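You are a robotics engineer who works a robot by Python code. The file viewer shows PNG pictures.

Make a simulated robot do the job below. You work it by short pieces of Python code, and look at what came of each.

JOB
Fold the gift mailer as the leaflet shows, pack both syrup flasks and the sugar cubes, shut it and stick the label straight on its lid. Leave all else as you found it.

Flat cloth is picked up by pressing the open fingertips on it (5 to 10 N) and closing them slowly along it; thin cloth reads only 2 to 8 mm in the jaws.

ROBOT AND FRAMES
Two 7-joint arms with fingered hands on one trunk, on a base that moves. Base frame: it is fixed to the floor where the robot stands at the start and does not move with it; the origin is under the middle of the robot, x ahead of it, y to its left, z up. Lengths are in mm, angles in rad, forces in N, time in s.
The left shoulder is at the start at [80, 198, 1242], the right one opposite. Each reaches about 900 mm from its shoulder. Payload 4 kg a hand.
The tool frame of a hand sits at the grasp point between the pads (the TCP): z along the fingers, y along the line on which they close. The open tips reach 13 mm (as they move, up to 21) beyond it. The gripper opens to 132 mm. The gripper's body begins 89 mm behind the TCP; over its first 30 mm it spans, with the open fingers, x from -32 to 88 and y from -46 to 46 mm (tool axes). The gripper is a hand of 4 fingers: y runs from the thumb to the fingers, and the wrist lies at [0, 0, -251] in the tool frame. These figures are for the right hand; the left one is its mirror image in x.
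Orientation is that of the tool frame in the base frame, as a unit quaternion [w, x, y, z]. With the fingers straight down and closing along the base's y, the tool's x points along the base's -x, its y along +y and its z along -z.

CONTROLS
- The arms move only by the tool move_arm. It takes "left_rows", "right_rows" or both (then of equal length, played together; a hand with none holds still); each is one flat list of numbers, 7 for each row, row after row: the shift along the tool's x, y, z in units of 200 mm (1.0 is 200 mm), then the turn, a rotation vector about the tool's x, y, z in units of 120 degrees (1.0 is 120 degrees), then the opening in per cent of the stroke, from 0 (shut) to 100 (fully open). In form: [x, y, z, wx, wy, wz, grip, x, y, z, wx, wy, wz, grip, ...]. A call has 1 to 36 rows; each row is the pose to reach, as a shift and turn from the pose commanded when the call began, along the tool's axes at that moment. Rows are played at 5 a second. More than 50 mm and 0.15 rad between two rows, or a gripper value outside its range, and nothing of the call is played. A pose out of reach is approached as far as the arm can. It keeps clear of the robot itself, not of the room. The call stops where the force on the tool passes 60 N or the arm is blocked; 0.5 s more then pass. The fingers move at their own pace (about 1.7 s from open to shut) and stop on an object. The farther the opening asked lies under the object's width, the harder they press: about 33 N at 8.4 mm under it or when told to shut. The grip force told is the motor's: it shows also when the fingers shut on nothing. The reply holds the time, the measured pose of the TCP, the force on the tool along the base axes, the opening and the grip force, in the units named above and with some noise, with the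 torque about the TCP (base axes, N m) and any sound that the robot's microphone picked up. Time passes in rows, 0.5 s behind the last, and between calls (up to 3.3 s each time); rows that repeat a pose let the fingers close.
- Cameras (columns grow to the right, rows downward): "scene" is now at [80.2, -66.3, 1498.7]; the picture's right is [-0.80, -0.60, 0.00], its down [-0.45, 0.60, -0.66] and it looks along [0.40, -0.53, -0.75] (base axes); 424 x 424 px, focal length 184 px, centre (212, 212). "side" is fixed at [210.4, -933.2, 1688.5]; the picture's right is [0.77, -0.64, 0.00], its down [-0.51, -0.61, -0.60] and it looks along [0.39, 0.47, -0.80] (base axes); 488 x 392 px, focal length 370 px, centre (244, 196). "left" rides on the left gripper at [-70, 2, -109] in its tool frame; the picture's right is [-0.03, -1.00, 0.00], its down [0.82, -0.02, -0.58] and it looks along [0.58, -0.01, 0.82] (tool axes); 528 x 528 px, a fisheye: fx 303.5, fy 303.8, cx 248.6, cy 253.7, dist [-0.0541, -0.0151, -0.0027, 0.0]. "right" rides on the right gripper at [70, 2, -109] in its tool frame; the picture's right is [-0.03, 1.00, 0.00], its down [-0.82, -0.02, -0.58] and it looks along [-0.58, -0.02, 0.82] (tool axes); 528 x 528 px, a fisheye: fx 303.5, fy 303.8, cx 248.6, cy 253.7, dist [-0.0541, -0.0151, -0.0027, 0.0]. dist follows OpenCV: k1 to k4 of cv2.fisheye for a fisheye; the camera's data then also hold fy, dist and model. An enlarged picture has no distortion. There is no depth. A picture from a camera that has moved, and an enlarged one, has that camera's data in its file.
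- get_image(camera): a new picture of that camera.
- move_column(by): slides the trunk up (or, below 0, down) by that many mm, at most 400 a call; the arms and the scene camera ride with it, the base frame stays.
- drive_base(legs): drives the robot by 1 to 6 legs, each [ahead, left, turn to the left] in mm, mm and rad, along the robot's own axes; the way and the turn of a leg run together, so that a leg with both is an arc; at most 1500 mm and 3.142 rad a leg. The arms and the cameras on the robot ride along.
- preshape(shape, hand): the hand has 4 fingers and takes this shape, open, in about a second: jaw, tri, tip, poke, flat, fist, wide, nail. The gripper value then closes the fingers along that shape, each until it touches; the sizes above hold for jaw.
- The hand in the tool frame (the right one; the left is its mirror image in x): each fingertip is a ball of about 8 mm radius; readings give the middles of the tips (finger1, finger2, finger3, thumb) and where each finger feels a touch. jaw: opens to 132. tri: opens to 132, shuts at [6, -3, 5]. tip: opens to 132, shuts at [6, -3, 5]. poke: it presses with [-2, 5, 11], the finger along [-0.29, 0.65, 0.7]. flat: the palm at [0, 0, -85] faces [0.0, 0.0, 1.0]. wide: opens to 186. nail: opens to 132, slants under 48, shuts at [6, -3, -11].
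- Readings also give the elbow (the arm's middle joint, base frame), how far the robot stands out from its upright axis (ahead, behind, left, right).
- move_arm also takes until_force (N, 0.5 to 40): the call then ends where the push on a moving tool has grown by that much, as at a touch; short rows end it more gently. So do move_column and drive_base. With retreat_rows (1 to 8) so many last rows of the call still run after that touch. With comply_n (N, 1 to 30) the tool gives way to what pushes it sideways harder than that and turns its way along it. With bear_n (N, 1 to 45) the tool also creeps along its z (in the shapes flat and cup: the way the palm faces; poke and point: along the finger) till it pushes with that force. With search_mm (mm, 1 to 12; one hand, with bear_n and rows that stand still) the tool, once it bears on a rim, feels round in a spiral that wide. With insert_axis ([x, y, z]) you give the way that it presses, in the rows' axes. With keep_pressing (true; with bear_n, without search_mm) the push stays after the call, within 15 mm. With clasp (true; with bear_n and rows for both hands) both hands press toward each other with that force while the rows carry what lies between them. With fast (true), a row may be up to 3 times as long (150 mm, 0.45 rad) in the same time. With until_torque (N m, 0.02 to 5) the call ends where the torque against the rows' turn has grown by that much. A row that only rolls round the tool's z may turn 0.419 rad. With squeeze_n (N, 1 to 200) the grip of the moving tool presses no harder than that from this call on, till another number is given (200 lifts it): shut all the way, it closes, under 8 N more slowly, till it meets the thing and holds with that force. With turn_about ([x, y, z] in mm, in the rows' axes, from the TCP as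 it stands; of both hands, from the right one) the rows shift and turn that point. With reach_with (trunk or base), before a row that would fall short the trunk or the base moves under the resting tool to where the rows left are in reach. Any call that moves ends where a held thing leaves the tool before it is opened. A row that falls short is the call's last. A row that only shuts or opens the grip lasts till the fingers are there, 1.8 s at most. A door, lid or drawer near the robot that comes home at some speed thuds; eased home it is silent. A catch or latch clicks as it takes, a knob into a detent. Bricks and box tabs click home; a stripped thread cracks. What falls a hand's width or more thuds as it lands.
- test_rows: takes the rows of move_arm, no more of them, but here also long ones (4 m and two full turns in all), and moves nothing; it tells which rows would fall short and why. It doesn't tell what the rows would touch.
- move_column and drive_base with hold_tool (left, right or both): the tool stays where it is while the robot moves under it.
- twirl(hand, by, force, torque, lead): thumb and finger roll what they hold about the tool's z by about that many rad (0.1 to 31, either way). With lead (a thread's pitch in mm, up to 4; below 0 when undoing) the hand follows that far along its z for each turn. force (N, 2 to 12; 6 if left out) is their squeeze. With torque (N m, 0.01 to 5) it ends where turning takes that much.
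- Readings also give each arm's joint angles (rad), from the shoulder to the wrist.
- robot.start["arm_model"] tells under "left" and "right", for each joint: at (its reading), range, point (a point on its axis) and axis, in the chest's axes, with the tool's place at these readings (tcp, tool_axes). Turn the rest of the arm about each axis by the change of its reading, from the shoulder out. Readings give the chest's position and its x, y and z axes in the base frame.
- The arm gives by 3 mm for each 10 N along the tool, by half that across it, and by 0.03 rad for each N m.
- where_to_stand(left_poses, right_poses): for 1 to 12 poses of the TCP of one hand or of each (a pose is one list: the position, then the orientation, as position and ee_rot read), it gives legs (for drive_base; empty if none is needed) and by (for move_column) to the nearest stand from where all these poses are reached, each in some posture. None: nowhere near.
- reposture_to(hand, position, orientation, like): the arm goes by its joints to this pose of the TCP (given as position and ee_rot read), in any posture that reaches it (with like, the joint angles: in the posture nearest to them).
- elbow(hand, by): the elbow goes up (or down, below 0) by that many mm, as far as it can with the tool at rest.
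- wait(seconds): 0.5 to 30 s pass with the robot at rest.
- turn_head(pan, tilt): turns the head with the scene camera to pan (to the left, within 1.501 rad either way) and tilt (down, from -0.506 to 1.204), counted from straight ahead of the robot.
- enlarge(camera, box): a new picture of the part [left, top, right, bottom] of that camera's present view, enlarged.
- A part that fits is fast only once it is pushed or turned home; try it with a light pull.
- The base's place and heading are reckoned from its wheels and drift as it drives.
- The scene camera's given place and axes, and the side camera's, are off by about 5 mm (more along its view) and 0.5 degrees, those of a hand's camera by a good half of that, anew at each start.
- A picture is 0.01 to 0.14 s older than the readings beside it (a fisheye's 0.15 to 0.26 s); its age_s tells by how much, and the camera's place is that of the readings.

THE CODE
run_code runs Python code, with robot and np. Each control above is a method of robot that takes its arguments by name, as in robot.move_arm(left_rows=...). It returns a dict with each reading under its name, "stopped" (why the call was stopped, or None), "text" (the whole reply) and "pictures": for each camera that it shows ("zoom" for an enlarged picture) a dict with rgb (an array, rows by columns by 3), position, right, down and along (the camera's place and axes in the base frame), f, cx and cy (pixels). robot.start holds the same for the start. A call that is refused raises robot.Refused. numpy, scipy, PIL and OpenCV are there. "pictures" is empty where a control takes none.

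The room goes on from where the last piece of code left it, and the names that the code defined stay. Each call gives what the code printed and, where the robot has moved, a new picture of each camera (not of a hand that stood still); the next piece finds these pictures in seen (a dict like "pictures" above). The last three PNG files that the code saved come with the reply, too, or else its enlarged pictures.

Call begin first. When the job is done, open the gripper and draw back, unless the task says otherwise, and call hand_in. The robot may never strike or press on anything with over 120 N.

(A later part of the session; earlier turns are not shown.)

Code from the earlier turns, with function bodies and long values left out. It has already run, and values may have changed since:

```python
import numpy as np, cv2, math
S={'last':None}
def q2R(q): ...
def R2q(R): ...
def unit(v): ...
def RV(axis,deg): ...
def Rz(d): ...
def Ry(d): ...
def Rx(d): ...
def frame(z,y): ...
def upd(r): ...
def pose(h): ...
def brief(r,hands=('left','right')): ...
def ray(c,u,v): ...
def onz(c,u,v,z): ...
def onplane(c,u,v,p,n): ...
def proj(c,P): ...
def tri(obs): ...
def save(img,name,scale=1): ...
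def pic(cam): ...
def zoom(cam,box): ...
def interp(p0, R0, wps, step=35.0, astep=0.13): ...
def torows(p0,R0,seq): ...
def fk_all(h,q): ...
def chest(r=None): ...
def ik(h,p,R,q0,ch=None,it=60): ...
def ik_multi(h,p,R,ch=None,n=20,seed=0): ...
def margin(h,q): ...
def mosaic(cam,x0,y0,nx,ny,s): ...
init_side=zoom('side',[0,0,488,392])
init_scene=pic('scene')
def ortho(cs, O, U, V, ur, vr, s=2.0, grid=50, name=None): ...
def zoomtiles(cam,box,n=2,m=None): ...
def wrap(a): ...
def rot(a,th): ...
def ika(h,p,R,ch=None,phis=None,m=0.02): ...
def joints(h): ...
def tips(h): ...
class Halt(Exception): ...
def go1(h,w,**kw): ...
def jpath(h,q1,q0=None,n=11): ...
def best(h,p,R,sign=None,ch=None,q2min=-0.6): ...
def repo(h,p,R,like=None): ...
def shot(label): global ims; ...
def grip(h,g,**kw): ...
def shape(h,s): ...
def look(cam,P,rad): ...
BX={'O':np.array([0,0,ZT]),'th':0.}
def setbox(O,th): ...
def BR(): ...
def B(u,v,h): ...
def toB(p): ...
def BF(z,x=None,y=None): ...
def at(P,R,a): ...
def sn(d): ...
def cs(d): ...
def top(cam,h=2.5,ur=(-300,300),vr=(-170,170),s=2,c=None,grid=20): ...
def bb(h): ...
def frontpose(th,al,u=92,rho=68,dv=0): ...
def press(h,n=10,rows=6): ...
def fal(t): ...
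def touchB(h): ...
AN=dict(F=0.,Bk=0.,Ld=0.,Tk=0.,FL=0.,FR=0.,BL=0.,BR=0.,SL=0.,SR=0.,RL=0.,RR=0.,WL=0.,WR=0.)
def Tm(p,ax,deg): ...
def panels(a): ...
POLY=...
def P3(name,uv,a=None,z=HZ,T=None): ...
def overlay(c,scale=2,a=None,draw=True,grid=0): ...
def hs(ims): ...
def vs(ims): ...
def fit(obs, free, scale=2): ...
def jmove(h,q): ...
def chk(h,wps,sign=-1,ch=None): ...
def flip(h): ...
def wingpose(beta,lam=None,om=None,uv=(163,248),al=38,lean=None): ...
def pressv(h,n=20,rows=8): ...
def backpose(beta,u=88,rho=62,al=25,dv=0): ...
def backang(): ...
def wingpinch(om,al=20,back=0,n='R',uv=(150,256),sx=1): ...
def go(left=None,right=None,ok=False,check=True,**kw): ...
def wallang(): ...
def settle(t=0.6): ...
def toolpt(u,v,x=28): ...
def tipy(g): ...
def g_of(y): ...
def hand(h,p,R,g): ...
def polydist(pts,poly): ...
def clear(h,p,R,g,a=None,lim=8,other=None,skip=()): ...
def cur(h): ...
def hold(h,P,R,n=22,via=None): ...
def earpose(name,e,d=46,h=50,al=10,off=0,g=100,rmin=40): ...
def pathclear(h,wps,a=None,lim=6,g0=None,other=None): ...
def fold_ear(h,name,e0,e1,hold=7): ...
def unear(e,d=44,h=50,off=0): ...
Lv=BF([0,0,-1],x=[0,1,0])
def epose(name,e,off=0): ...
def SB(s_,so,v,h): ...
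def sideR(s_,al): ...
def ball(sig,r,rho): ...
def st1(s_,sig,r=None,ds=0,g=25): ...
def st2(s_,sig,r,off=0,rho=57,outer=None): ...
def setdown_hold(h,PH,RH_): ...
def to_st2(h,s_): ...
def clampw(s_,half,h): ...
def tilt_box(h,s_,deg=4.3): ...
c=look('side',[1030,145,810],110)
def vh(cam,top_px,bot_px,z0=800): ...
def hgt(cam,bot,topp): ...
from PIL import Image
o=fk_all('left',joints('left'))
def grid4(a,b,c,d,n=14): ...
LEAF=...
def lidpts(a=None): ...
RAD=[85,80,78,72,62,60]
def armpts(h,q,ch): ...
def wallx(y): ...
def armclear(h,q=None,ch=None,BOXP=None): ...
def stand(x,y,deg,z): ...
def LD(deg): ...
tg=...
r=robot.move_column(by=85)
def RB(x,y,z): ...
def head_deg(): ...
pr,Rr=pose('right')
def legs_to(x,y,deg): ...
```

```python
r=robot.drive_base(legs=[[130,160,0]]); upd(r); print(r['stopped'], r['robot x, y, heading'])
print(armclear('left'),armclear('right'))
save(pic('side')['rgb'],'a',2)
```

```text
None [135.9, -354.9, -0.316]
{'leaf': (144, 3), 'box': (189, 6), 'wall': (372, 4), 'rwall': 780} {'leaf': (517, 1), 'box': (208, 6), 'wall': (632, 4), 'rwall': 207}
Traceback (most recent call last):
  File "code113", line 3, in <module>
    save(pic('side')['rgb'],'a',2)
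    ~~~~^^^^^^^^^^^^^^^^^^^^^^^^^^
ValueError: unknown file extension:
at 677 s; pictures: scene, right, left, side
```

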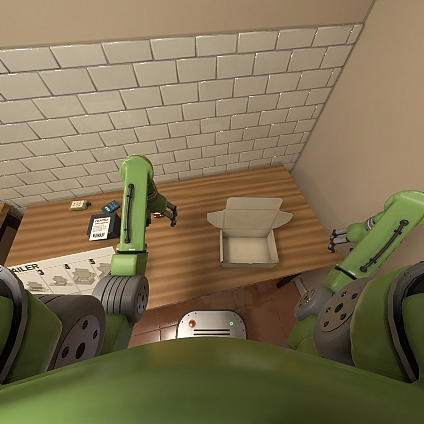

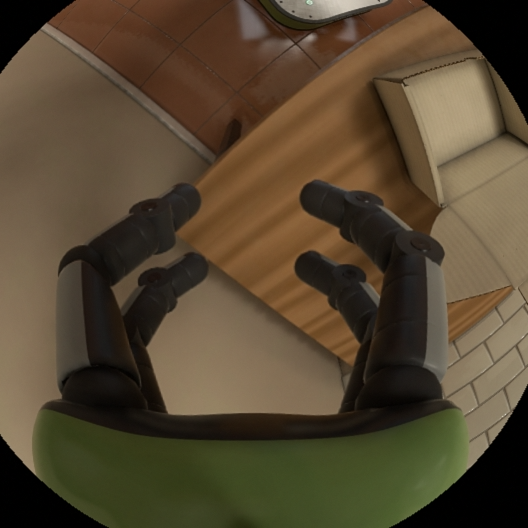

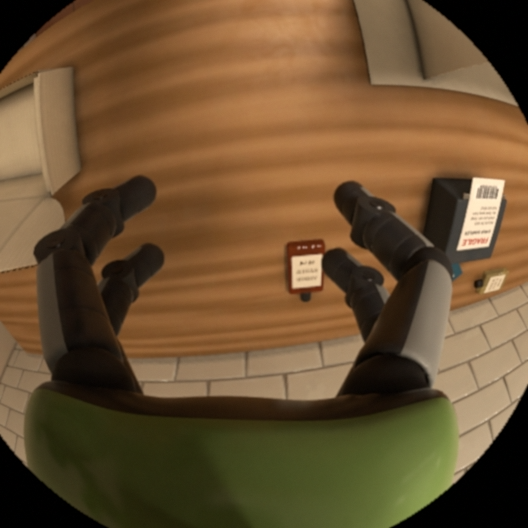

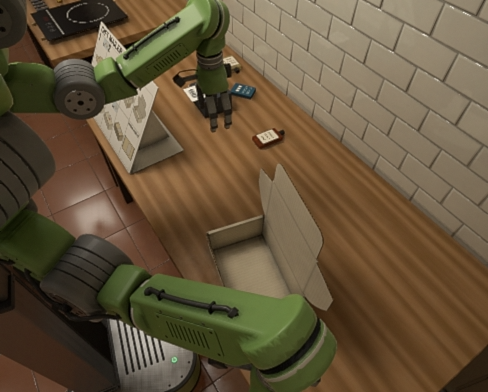

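```python
pr,Rr=pose('right'); Rpark=Rr.copy(); 
print(joints('right'))
go(right=[(pr,Rr@Rz(80),32)]); go(right=[(pr,Rr@Rz(160),100)])
settle(0.5)
cR=pic('right'); 
from PIL import ImageDraw
im=Image.fromarray(cR['rgb']).resize((1056,1056)); d=ImageDraw.Draw(im)
for z,col in ((800,'cyan'),(900,'yellow'),(1000,'red'),(1100,'white')):
    pts=[RB(x,y,z) for x,y in [(-60,-135)]+[(x,-135) for x in range(-50,151,20)]+[(150,y) for y in range(-135,136,27)]]
    d.line([tuple(np.ravel(proj(cR,p))[:2]*2) for p in pts],fill=col)
im.save('a.png')
```

```text
[ 0.79 -0.59  1.61  1.03  1.23 -2.79 -0.61]
t=679.4 stopped=None
 right p=[ 310.7 -883.4 1050.2] z=[-0.01  0.   -1.  ] y=[ 0.78 -0.63 -0.01] F=[ 0.5 -0.4  0.5] T=[-0.02  0.    0.03] w=42.1 g=0.0
  > right joints allow a turn about the tool's z of: [2.269, -3.84]
  > stops so far: 2
t=682.1 stopped=None
 right p=[ 310.8 -883.  1050. ] z=[ 0.01  0.   -1.  ] y=[-0.47 -0.88 -0.01] F=[0.2 0.  0.4] T=[-0.01  0.01  0.02] w=131.7 g=0.1
  > right joints allow a turn about the tool's z of: [0.698, -5.236]
  > stops so far: 2
at 683 s; pictures: scene, right, side, a.png
```

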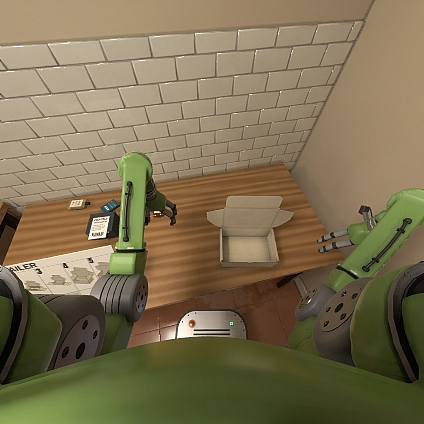

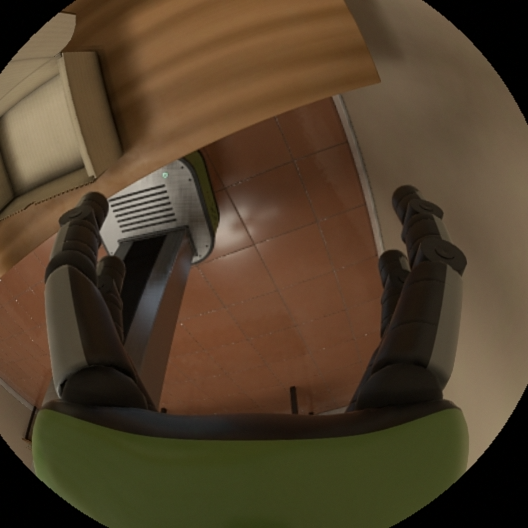

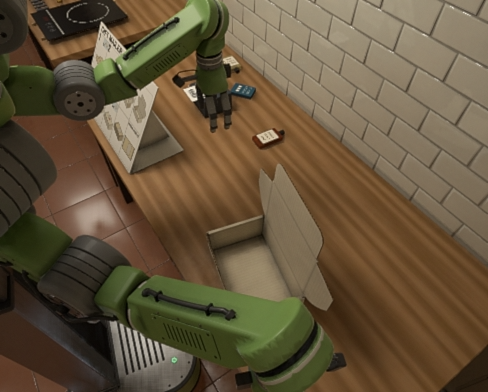

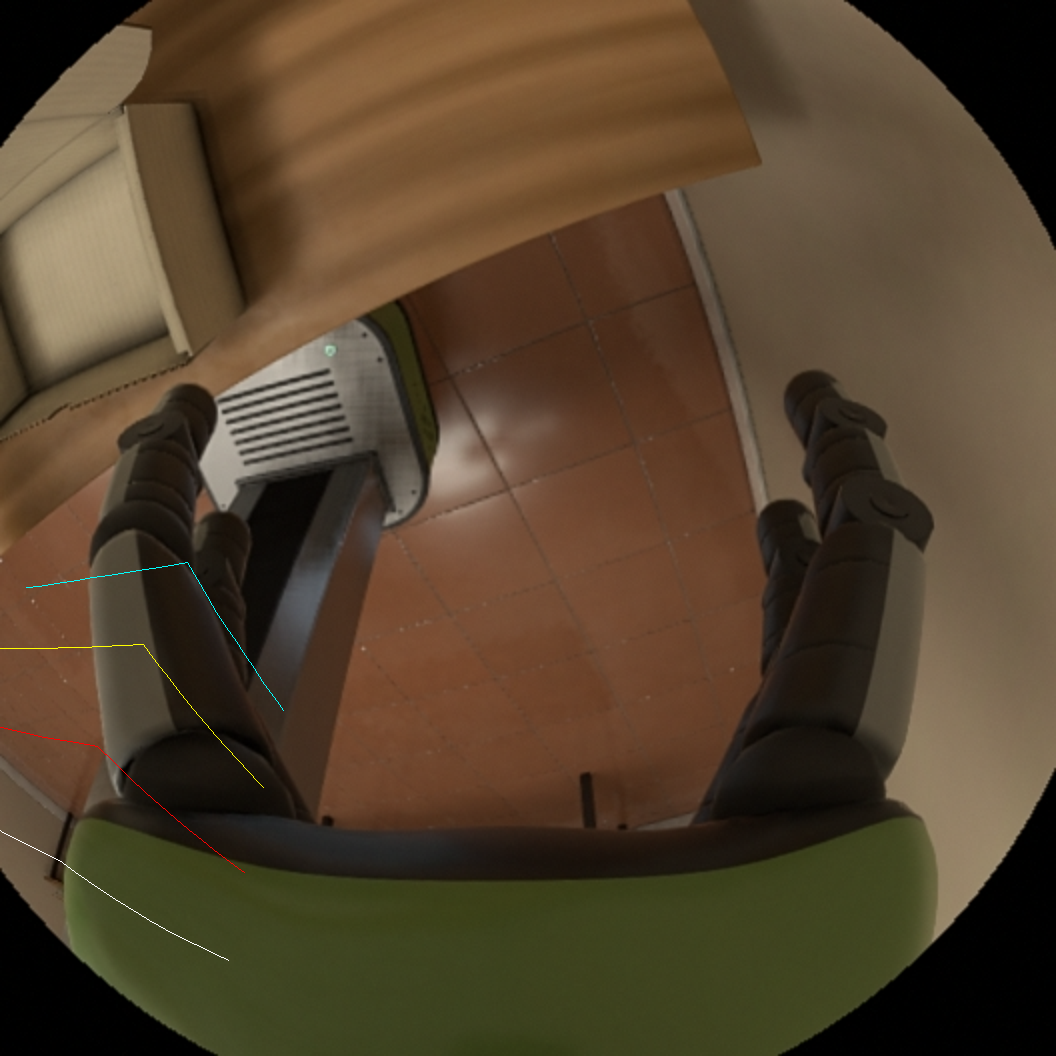

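```python
go(right=[(pr,Rr@Rz(80),32)],quiet=True); go(right=[(pr,Rr,32)],quiet=True)
go(left=[(RB(480,250,1050),LD(-10),60)],quiet=True)
a_,l_,t_=legs_to(205,-350,-30)
r=robot.drive_base(legs=[[a_,l_,0],[0,0,t_]]); upd(r); print(r['stopped'], r['robot x, y, heading'])
print(armclear('left'),armclear('right'))
go(left=[([800,-285,1000],LD(-10),62),([845,-283,930],LD(-10),62)])
print(armclear('left'),joints('left'),chest()[0])
settle(0.5)
cL=pic('left')
ortho([cL],np.array([851,-283,820.]),np.array([0,-1.,0]),np.array([1.,0,0]),(-90,90),(-90,90),4,10,'a.png')
```

```text
None [204.6, -345.6, -0.525]
{'leaf': (120, 2), 'box': (177, 6), 'wall': (243, 4), 'rwall': 716} {'leaf': (475, 1), 'box': (245, 6), 'wall': (673, 4), 'rwall': 186}
t=693.4 stopped=None
 left p=[ 844.7 -280.2  930.5] z=[-0.01  0.   -1.  ] y=[-0.17 -0.99  0.  ] F=[ 0.  -0.6  0. ] T=[ 0.01 -0.03  0.01] w=81.3 g=0.1
  > left joints allow a turn about the tool's z of: [2.269, -4.014]
  > stops so far: 2
{'leaf': (58, 2), 'box': (207, 3), 'wall': (158, 4), 'rwall': 809} [ 0.39  0.04  0.96  0.79  0.8  -2.24 -0.81] [ 209.8 -345.8 1383.8]
at 694 s; pictures: scene, right, left, side, a.png
```

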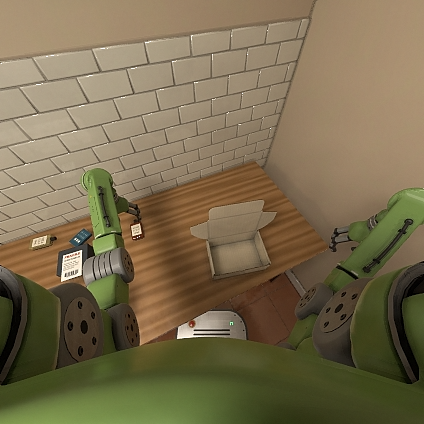

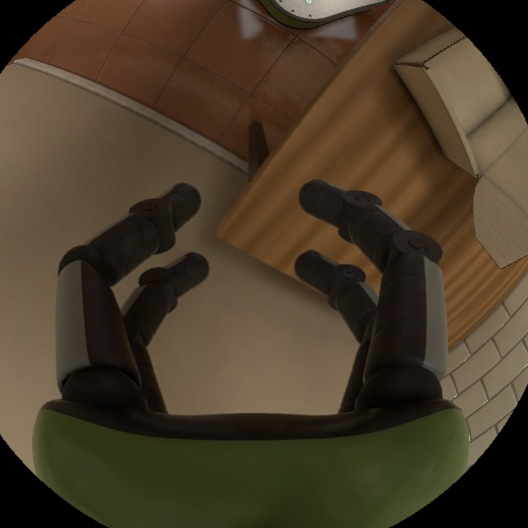

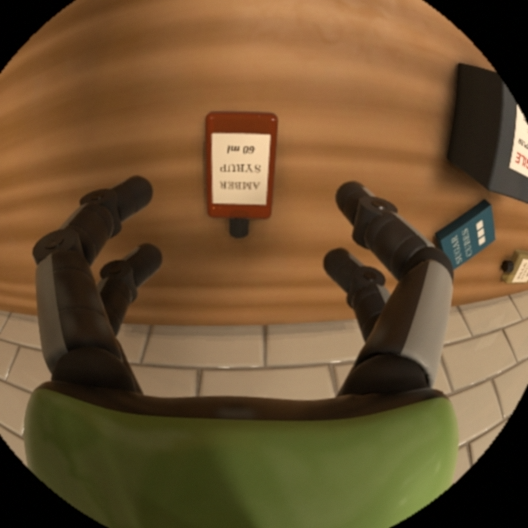

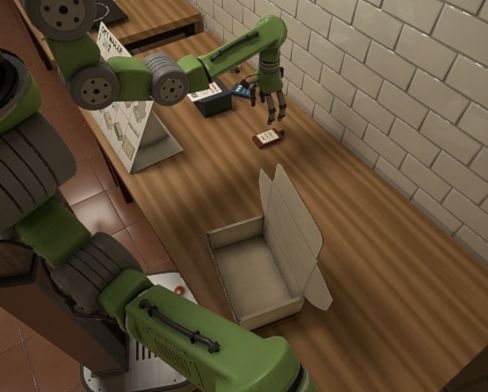

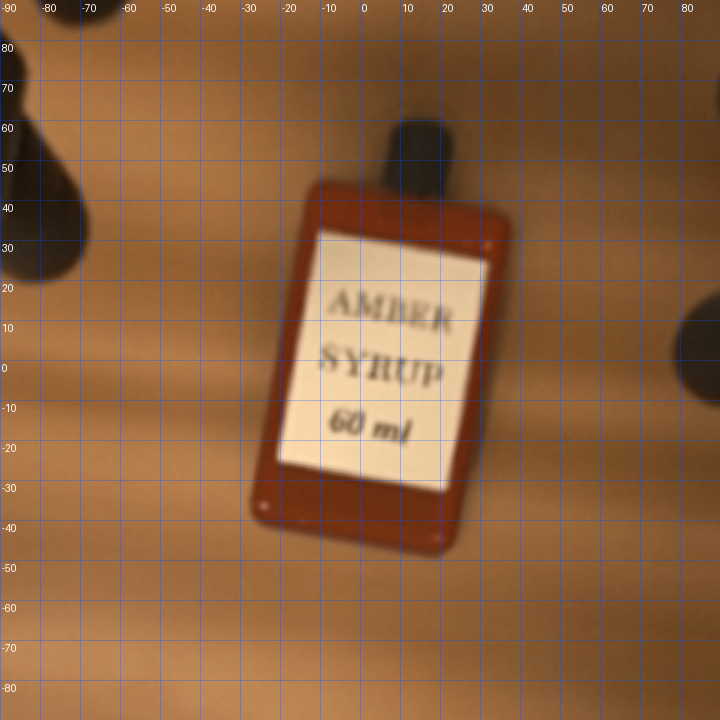

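```python
Ra=LD(-10.3); Pa=np.array([851,-287.,0])
go(left=[(Pa+[0,0,865],Ra,56)],quiet=True); print(armclear('left'),pose('left')[0])
go(left=[(Pa+[0,0,828],Ra,56)],quiet=True,step=15); print(armclear('left'),pose('left')[0])
go(left=[(Pa+[0,0,816.5],Ra,56)],until_force=5,step=6); print(armclear('left'),tips('left'))
```

```text
{'leaf': (48, 2), 'box': (188, 3), 'wall': (151, 4), 'rwall': 803} [ 852.2 -286.6  865.6]
{'leaf': (44, 2), 'box': (181, 3), 'wall': (153, 4), 'rwall': 802} [ 848.6 -286.8  826.5]
t=697.3 stopped=None
 left p=[ 852.2 -288.9  816.1] z=[ 0.  0. -1.] y=[-0.18 -0.98 -0.  ] F=[0.4 0.3 0.9] T=[0.01 0.01 0.  ] w=73.0 g=0.1
  > left joints allow a turn about the tool's z of: [1.92, -4.014]
  > stops so far: 2
{'leaf': (44, 2), 'box': (179, 3), 'wall': (150, 4), 'rwall': 801} [[ 826.35 -329.34  811.41]
 [ 862.12 -336.11  811.91]
 [ 877.53 -247.94  811.49]
 [ 842.47 -241.2   810.89]]
at 697 s; pictures: scene, left, side
```

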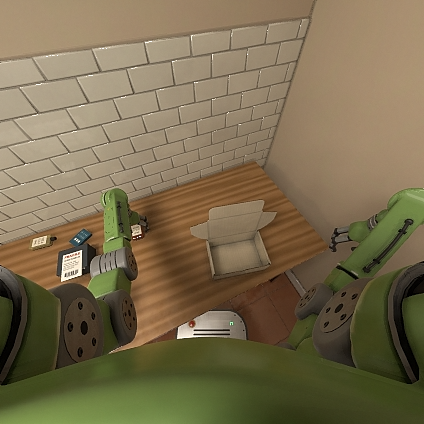

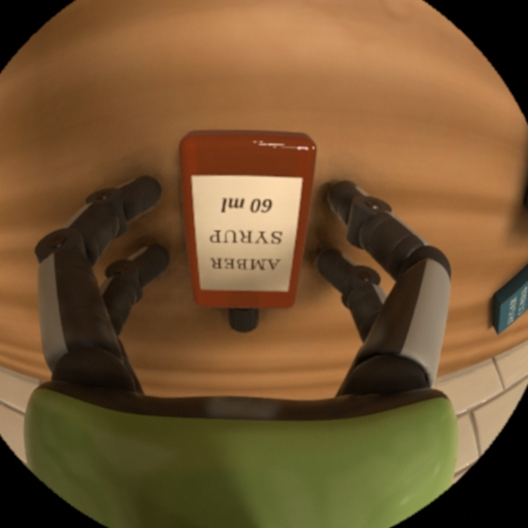

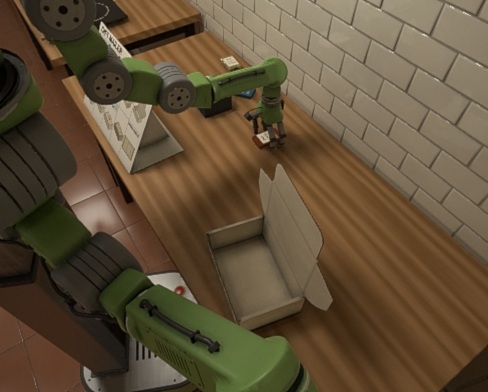

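```python
Pg=np.array([851.5,-287,814.8])
go(left=[(Pg,Ra,56),(Pg,Ra,48),(Pg,Ra,42),(Pg,Ra,36),(Pg,Ra,30),(Pg,Ra,28),(Pg,Ra,28),(Pg,Ra,28)],squeeze_n=14)
print(tips('left'))
go(left=[(Pg+[0,0,8],Ra,28),(Pg+[0,0,16],Ra,28),(Pg+[0,0,40],Ra,28),(Pg+[0,0,40],Ra,28),(Pg+[0,0,40],Ra,28)],step=12)
save(look('side',Pg+[0,0,30],90)['rgb'],'a.png',1.5)
```

```text
t=699.8 stopped=None
 left p=[ 851.1 -287.   814.8] z=[ 0.  0. -1.] y=[-0.18 -0.98 -0.  ] F=[-0.1  0.4 -0.4] T=[0.01 0.   0.03] w=50.8 g=14.1
  > left_mean force: [0.02, -0.07, 0.0]
  > left_touch: [[-17.3, 28.1, 5.8], [17.7, 27.8, 4.6], [17.6, -27.7, 4.7], [-18.1, -27.7, 4.1]]
  > right_mean force: [-0.22, -0.24, -0.16]
  > left joints allow a turn about the tool's z of: [1.92, -4.014]
  > stops so far: 2
[[ 827.76 -316.54  809.47]
 [ 863.07 -323.03  808.56]
 [ 874.46 -257.32  809.53]
 [ 839.64 -251.52  810.64]]
t=701.2 stopped=None
 left p=[ 850.  -285.8  854.6] z=[-0.   -0.01 -1.  ] y=[-0.17 -0.98  0.01] F=[-0.1  0.  -0.6] T=[-0.02  0.02 -0.04] w=50.8 g=13.5
  > left_mean force: [-0.36, -0.17, -0.93]
  > left_touch: [[-18.3, 28.0, 5.1], [18.0, 27.3, 5.2], [18.2, -28.9, 5.4], [-18.4, -28.4, 4.3]]
  > right_mean force: [-0.22, -0.17, 0.05]
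  > left joints allow a turn about the tool's z of: [2.094, -4.014]
  > stops so far: 2
at 701 s; pictures: scene, left, side, a.png
```

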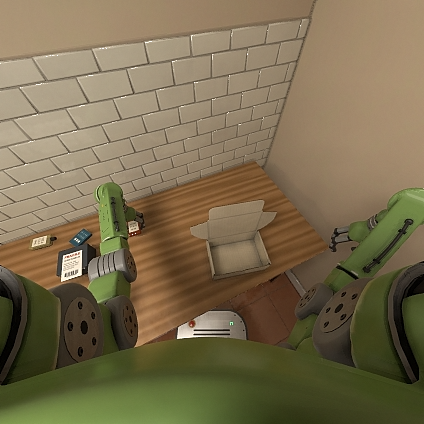

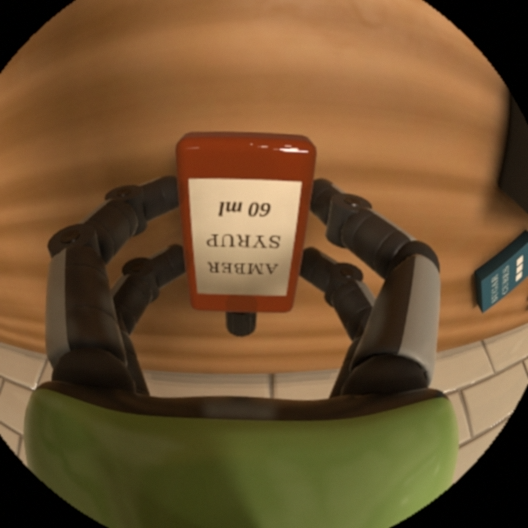

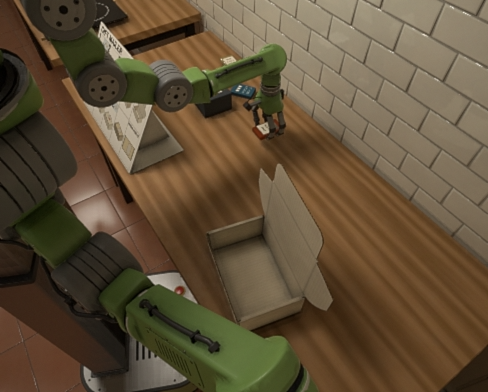

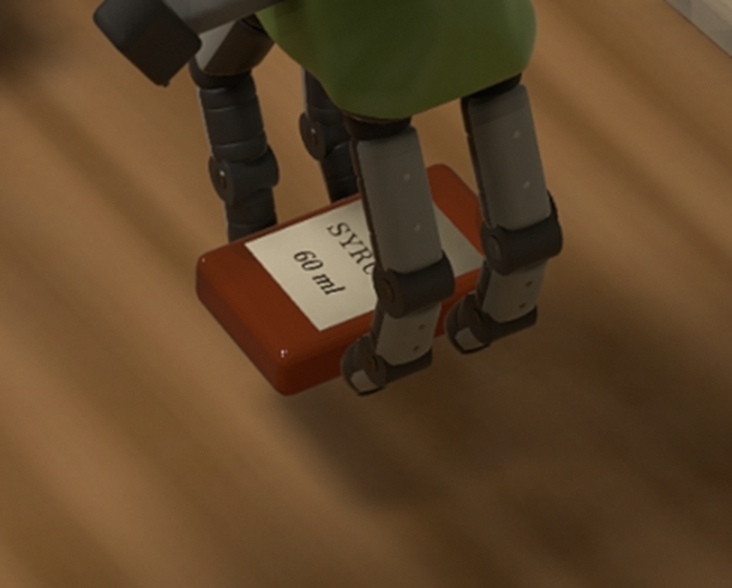

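```python
go(left=[([845,-290,960],Ra,28)],quiet=True)
a_,l_,t_=legs_to(120,-330,-30)
r=robot.drive_base(legs=[[a_,l_,0]]); upd(r); print(r['stopped'], r['robot x, y, heading'], pose('left')[0])
wp=[([640,-300,960],Ra,28),(B(-240,-20,160),Lv,28),(B(-140,-20,160),Lv,28),(B(-48,-5,150),Lv,28)]
print([np.round(w[0]) for w in wp])
print(pathclear('left',wp,g0=40))
for w in wp:
    go(left=[w],quiet=True); print(armclear('left'))
settle(0.5)
save(hs([overlay(pic('left'),2),overlay(look('side',B(0,0,60),200),2)]),'a.png')
```

```text
None [122.3, -325.4, -0.528] [ 754.6 -272.6  963.6]
[array([ 640, -300,  960]), array([ 545., -403.,  960.]), array([ 513., -498.,  960.]), array([ 498., -590.,  950.])]
None
{'leaf': (107, 3), 'box': (149, 6), 'wall': (360, 4), 'rwall': 788}
{'leaf': (172, 3), 'box': (85, 6), 'wall': (444, 4), 'rwall': 685}
{'leaf': (204, 2), 'box': (63, 6), 'wall': (470, 4), 'rwall': 590}
{'leaf': (221, 2), 'box': (42, 6), 'wall': (475, 4), 'rwall': 502}
at 711 s; pictures: scene, right, left, side
```

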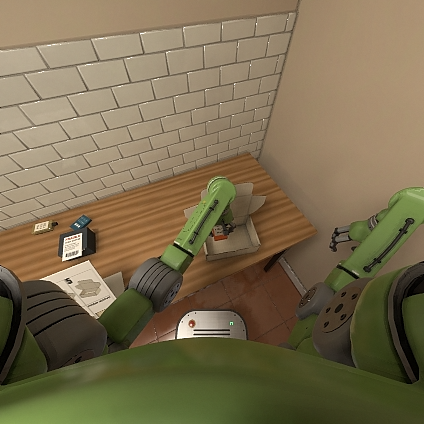

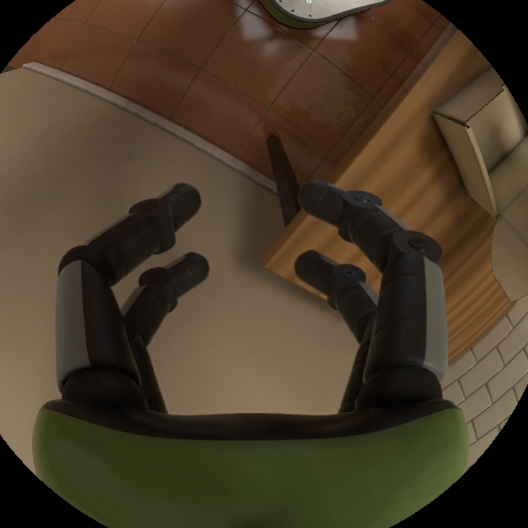

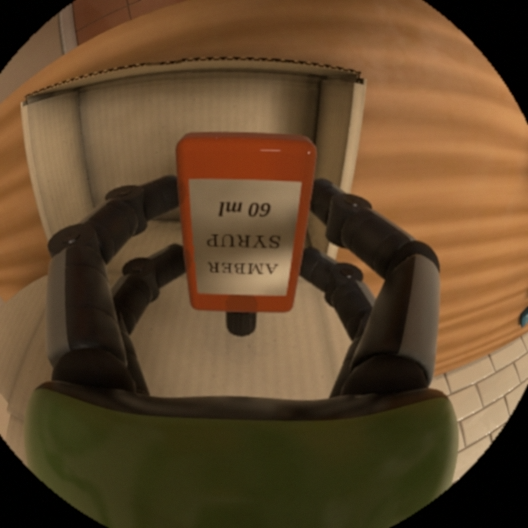

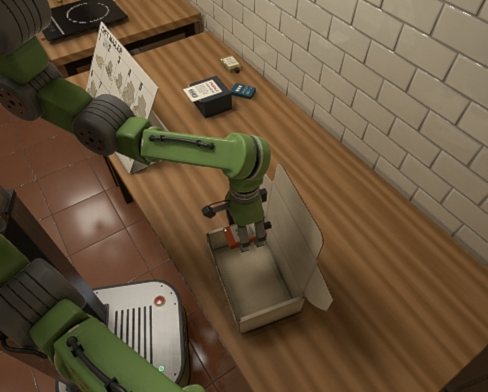

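```python
save(overlay(pic('left'),2),'a.png')
for u in (-52,-48,-44,-40):
    print(u,clear('left',B(u,4,17),Lv,48,lim=15))
print(hand('left',np.zeros(3),np.eye(3),48)[0].shape if isinstance(hand('left',np.zeros(3),np.eye(3),48),tuple) else np.round(hand('left',np.zeros(3),np.eye(3),48)[:14]))
```

```text
-52 base:tip+ 2(in) FL:mid- -1(in) BL:mid- 1(in) SL:mid- 5(in) RL:mid- -1(out) table:tip+ 4
-48 base:tip+ 2(in) FL:mid- 3(in) BL:mid- 5(in) SL:mid- 9(in) RL:mid- 3(out) table:tip+ 4
-44 base:tip+ 2(in) FL:mid- 7(in) BL:mid- 9(in) SL:mid- 13(in) RL:mid- 7(out) table:tip+ 4
-40 base:tip+ 2(in) FL:mid- 11(in) BL:mid- 13(in) RL:mid- 11(out) table:tip+ 4
(110, 3)
at 711 s; pictures: a.png
```

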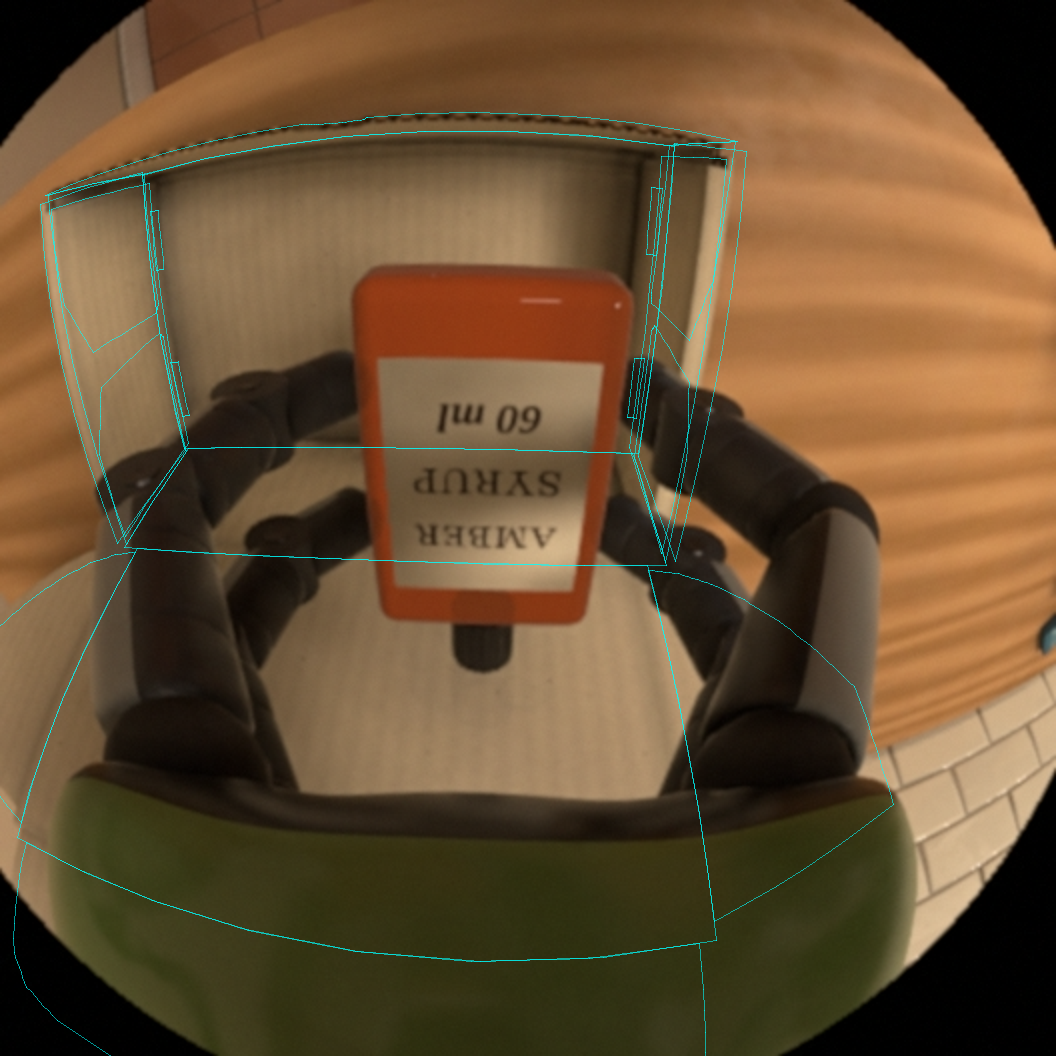

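```python
setbox(B(2,0,0),BX['th']); S['boxp']=lidpts()
go(left=[(B(-41,3,100),Lv,28),(B(-41,3,30),Lv,28)],quiet=True,step=20)
r=go(left=[(B(-41,3,15),Lv,28)],until_force=2.5,step=4)
p,_=pose('left'); print(toB(p))
go(left=[(p,Lv,36),(p,Lv,42),(p,Lv,46),(p,Lv,46),(p,Lv,46)])
go(left=[(p+[0,0,40],Lv,46),(B(-41,-5,150),Lv,46)],step=20)
```

```text
t=714.2 stopped=stopped in row 5 (left hand): the force on the tool changed by as much as was asked; the commanded pose now lies on the row's line, as far along as the tool got
 left p=[ 502.6 -602.1  817. ] z=[ 0.  0. -1.] y=[-0.32 -0.95 -0.  ] F=[-0.9  0.1 -0.5] T=[ 0.03 -0.01  0.02] w=51.2 g=14.0
  > left_touch: [[-16.8, 28.3, 5.4], [18.9, 28.7, 5.3], [17.9, -28.0, 5.3], [-18.2, -27.3, 5.0]]
  > left joints allow a turn about the tool's z of: [2.793, -3.316]
  > stops so far: 2
  > stopped in row 5 (left hand): the force on the tool changed by as much as was asked; the commanded pose now lies on the row's line, as far along as the tool got
[-39.51   2.92  17.  ]
t=715.8 stopped=None
 left p=[ 502.4 -601.9  817.3] z=[ 0.  0. -1.] y=[-0.32 -0.95 -0.  ] F=[ 0.5  0.1 -0.3] T=[0.   0.   0.03] w=60.2 g=0.0
  > left_mean force: [-0.14, 0.08, 0.1]
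  > right_mean force: [-0.17, 0.05, 0.06]
  > left joints allow a turn about the tool's z of: [2.793, -3.316]
  > stops so far: 2
t=717.8 stopped=None
 left p=[ 494.3 -597.9  950.5] z=[ 0. -0. -1.] y=[-0.31 -0.95  0.  ] F=[ 0.1  0.2 -0.2] T=[0.01 0.01 0.01] w=60.2 g=0.1
  > left joints allow a turn about the tool's z of: [3.491, -3.142]
  > stops so far: 2
at 718 s; pictures: scene, left, side
```

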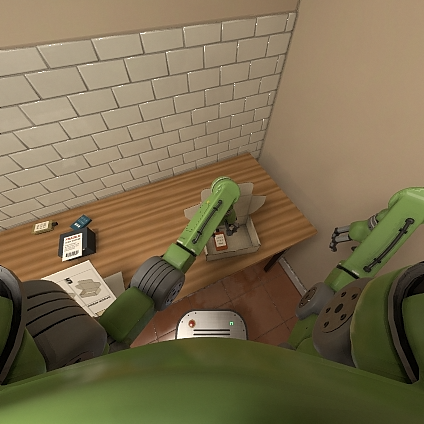

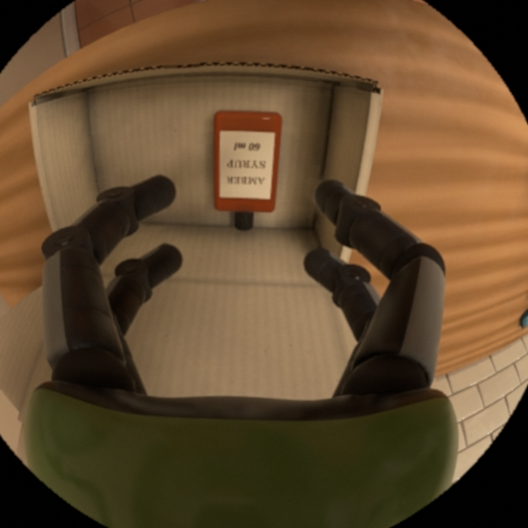

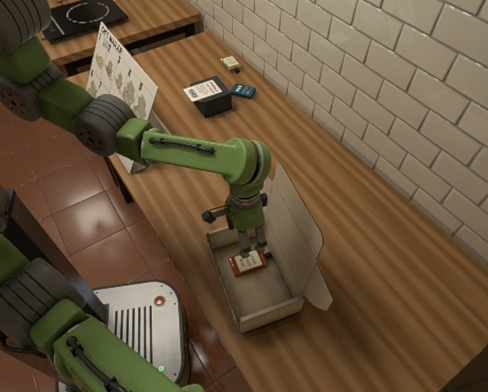

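```python
def edgex(y): return 343+(y+630)*(450-343)/(485+630)
def mastmargin(x,y,deg):
    return min(edgex(p[1])-p[0] for p in [np.array([x,y,0])+Rz(deg)@np.array([a,b,0.]) for a in (-58,-178) for b in (-138,138)])
res=[]
for deg in (-15,-30,-45):
  for y in (-200,-140,-80,-20):
    x=300; x+=mastmargin(x,y,deg)-40
    for z in (1390,1425):
        ch=stand(x,y,deg,z); out=[]
        for k,R in (('pale',LD(-102)),('pale',LD(78)),('sugar',LD(-61.6)),('sugar',LD(118.4))):
            q=best('left',np.array(tg[k][0],float)+[0,0,3],R,sign=-1,ch=ch)
            out.append(None if q is None else (armclear('left',q,ch)['leaf'][0],round(q[3],2),round(q[6],1)))
        sh=ch[0]+ch[1]@[78.5,199,0]
        print(deg,y,round(x),z,'r',int(np.hypot(sh[0]-1029,sh[1]-138)),[None if o is None else (o[0],float(o[1]),float(o[2])) for o in out])
```

```text
-15 -200 379 1390 r 548 [None, (111, 0.59, -0.0), (3, 0.9, -2.1), (3, 0.9, 1.1)]
-15 -200 379 1425 r 548 [None, None, (22, 0.97, -2.1), (22, 0.97, 1.0)]
-15 -140 385 1390 r 527 [None, (80, 0.62, 0.1), (3, 0.89, -1.9), (3, 0.89, 1.2)]
-15 -140 385 1425 r 527 [None, (137, 0.34, -0.0), (22, 0.97, -2.0), (22, 0.97, 1.2)]
-15 -80 390 1390 r 513 [(63, 0.81, -2.9), (63, 0.81, 0.2), (6, 0.9, -1.8), (6, 0.9, 1.4)]
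-15 -80 390 1425 r 513 [(103, 0.7, -3.0), (103, 0.7, 0.2), (43, 0.71, -1.9), (43, 0.71, 1.3)]
-15 -20 396 1390 r 505 [(56, 0.76, -2.8), (56, 0.76, 0.4), (13, 0.92, -1.7), (13, 0.92, 1.5)]
-15 -20 396 1425 r 505 [(97, 0.62, -2.9), (97, 0.62, 0.3), (50, 0.74, -1.7), (50, 0.74, 1.4)]
-30 -200 340 1390 r 560 [None, None, (6, 0.9, -2.1), (6, 0.9, 1.0)]
-30 -200 340 1425 r 560 [None, None, (25, 0.97, -2.2), (25, 0.97, 1.0)]
-30 -140 346 1390 r 535 [None, (96, 0.44, -0.0), (3, 0.89, -2.0), (3, 0.89, 1.1)]
-30 -140 346 1425 r 535 [None, (163, 0.28, -0.1), (21, 0.95, -2.0), (21, 0.95, 1.1)]
-30 -80 351 1390 r 517 [(69, 0.85, -3.0), (74, 0.56, 0.1), (3, 0.89, -1.9), (3, 0.89, 1.3)]
-30 -80 351 1425 r 517 [None, (118, 0.46, 0.1), (22, 0.96, -1.9), (22, 0.96, 1.2)]
-30 -20 357 1390 r 505 [(58, 0.76, -2.9), (58, 0.76, 0.3), (8, 0.9, -1.7), (8, 0.9, 1.4)]
-30 -20 357 1425 r 505 [(99, 0.62, -2.9), (99, 0.62, 0.2), (45, 0.71, -1.8), (45, 0.71, 1.3)]
-45 -200 301 1390 r 588 [None, None, (11, 0.92, -2.2), (11, 0.92, 0.9)]
-45 -200 301 1425 r 588 [None, None, (48, 0.73, -2.3), (48, 0.73, 0.8)]
-45 -140 307 1390 r 560 [None, None, (5, 0.9, -2.1), (5, 0.9, 1.0)]
-45 -140 307 1425 r 560 [None, None, (24, 0.98, -2.2), (42, 0.71, 0.9)]
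-45 -80 313 1390 r 536 [None, (95, 0.44, 0.0), (3, 0.89, -2.0), (3, 0.89, 1.2)]
-45 -80 313 1425 r 536 [None, (164, 0.3, -0.1), (21, 0.97, -2.0), (21, 0.97, 1.1)]
-45 -20 318 1390 r 519 [(70, 0.88, -2.9), (73, 0.57, 0.2), (4, 0.9, -1.8), (4, 0.9, 1.3)]
-45 -20 318 1425 r 519 [None, (118, 0.48, 0.1), (23, 0.97, -1.9), (41, 0.71, 1.2)]
at 718 s; pictures: none, as the robot has not moved
```

```python
go(left=[(B(-41,-20,200),Lv,56),(B(-240,-20,220),Lv,56),([660,-310,1040],LD(0),56),([760,-290,1050],LD(20),56)],quiet=True)
r=robot.move_column(by=1428-chest()[0][2]); upd(r)
pr,Rr=pose('right')
go(right=[(RB(220,-510,1090),Rz(-25)@Rr,32),(RB(90,-535,1090),Rz(-45)@Rr,32)])
def drivecheck(x,y,deg,n=8):
    c,Rc=chest(); h0=head_deg()
    for s in np.linspace(0,1,n+1):
        X=c[0]+(x-c[0])*s; Y=c[1]+(y-c[1])*s; D=h0+(deg-h0)*s
        ch=stand(X,Y,D,c[2]); L=armclear('left',None,ch); Rr_=armclear('right',None,ch)
        print(round(s,2),'mast',int(mastmargin(X,Y,D)),'L',L['leaf'],L['box'],L['wall'][0],'R',Rr_['leaf'][0],Rr_['box'],Rr_['rwall'])
print(pose('left')[0],chest()[0]); drivecheck(375,-80,-15)
```

```text
t=725.7 stopped=None
 right p=[ -68.  -839.7 1089.8] z=[ 0.  0. -1.] y=[ 0.96 -0.27  0.  ] F=[ 0.5 -0.5  0. ] T=[ 0.   -0.02  0.05] w=41.5 g=0.1
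  > right joints allow a turn about the tool's z of: [3.491, -2.443]
  > stops so far: 2
[ 758.7 -285.1 1098.2] [ 123.8 -330.8 1427.3]
0.0 mast 243 L (163, 3) (258, 7) 243 R 494 (407, 2) 248
0.12 mast 219 L (143, 3) (300, 7) 219 R 451 (388, 2) 273
0.25 mast 196 L (132, 2) (345, 7) 195 R 409 (370, 2) 299
0.38 mast 172 L (128, 2) (394, 7) 172 R 368 (353, 2) 326
0.5 mast 149 L (127, 2) (434, 2) 150 R 329 (335, 2) 353
0.62 mast 125 L (125, 2) (468, 2) 128 R 291 (310, 2) 380
0.75 mast 102 L (124, 2) (504, 2) 107 R 256 (290, 3) 408
0.88 mast 78 L (122, 2) (538, 2) 86 R 224 (252, 6) 437
1.0 mast 55 L (121, 2) (571, 1) 66 R 198 (216, 6) 466
at 726 s; pictures: scene, right, left, side
```

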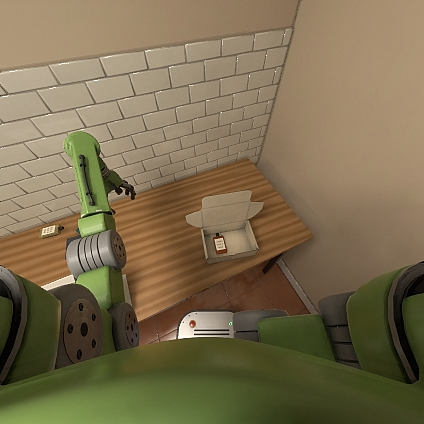

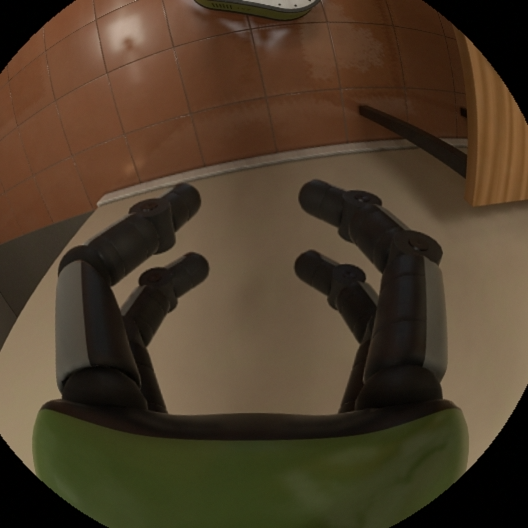

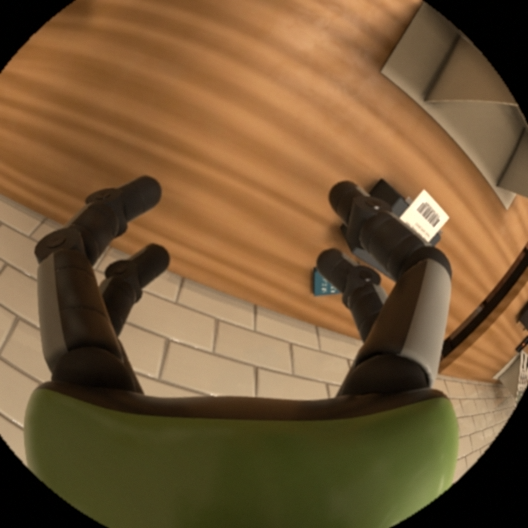

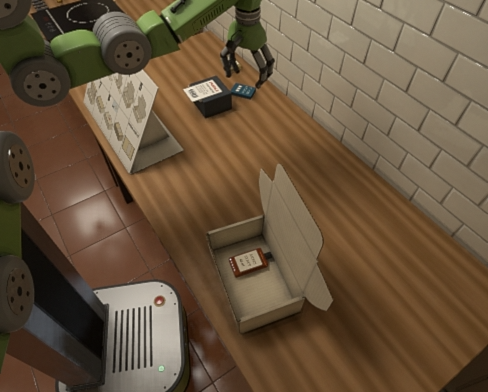

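```python
go(left=[([720,-278,1098],LD(40),56)],quiet=True)
a_,l_,t_=legs_to(300,-110,-15)
r=robot.drive_base(legs=[[0,0,t_]]); upd(r)
a_,l_,t_=legs_to(300,-110,-15)
r=robot.drive_base(legs=[[a_,l_,0]]); upd(r); print(r['stopped'], r['robot x, y, heading'], pose('left')[0])
print(armclear('left'),armclear('right'))
settle(0.4)
c=pic('side'); im=Image.fromarray(c['rgb']).resize((976,784)); d=ImageDraw.Draw(im)
d.line([tuple(np.ravel(proj(c,[edgex(y),y,800]))[:2]*2) for y in (-800,400)],fill='cyan')
d.line([tuple(np.ravel(proj(c,RB(x,y,800)))[:2]*2) for x,y in ((-58,138),(-58,-138),(-178,-138))],fill='yellow')
im.save('a.png')
```

```text
None [298.9, -113.5, -0.246] [ 855.6   94.4 1101.6]
{'leaf': (127, 2), 'box': (548, 2), 'wall': (185, 4), 'rwall': 1118} {'leaf': (252, 1), 'box': (272, 6), 'wall': (644, 1), 'rwall': 427}
Traceback (most recent call last):
  File "code123", line 7, in <module>
    settle(0.4)
    ~~~~~~^^^^^
  File "code58", line 4, in settle
    def settle(t=0.6): return upd(robot.wait(seconds=t))
                                  ~~~~~~~~~~^^^^^^^^^^^
Refused: 0.4 is not a number from 0.5 to 30
at 731 s; pictures: scene, right, left, side
```

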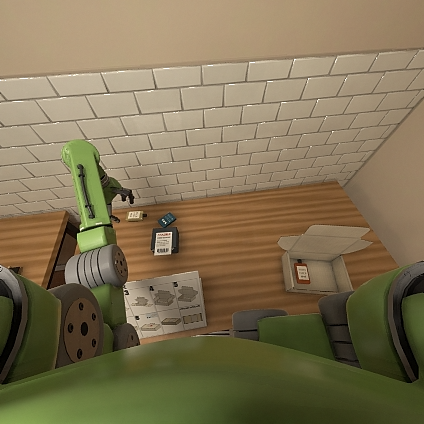

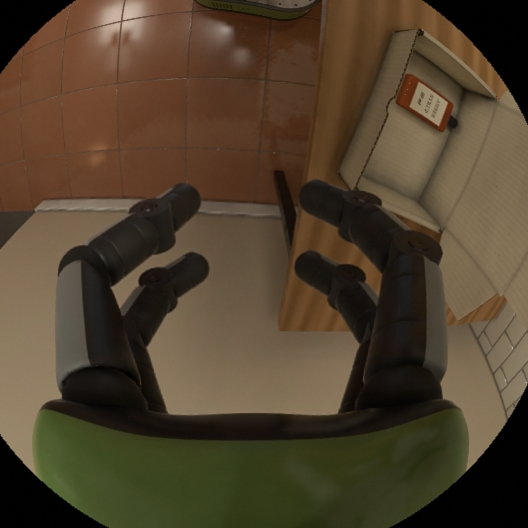

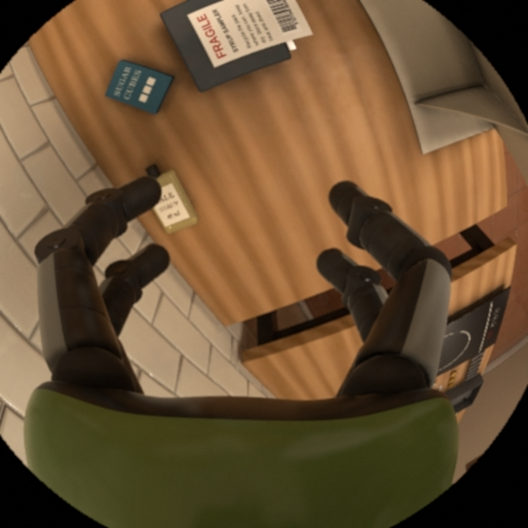

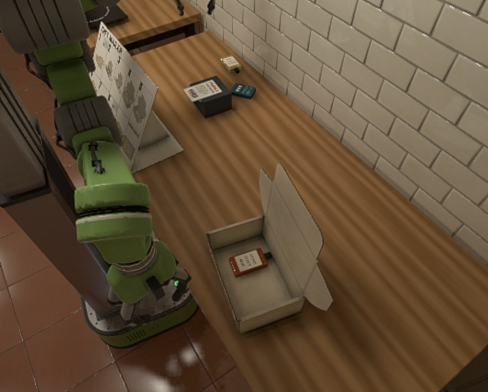

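```python
settle(0.5)
cR=pic('right'); cL=pic('left')
for px in ((322,20),(315,120),(283,300)):
    P=onz(cR,px[0],px[1],800); print(P, 'edge',edgex(P[1]))
for px in ((506,200),(503,160)):
    P=onz(cL,px[0],px[1],800); print(P, 'edge',edgex(P[1]))
ortho([cL],np.array([930,30,818.]),np.array([0,-1.,0]),np.array([1.,0,0]),(-200,160),(-220,220),2.5,20,'a.png')
zD=look('left',[810,0,890],130); save(zD['rgb'],'b.png',2)
```

```text
[ 349.91 -503.53  800.  ] edge 355.1364468394427
[ 340.34 -652.67  800.  ] edge 340.82464986868416
[ 307.5  -972.77  800.  ] edge 310.1062956777259
[453.5  459.11 800.  ] edge 447.5151858731245
[447.87 363.23 800.  ] edge 438.31418484897324
at 731 s; pictures: scene, right, left, side, a.png, b.png
```

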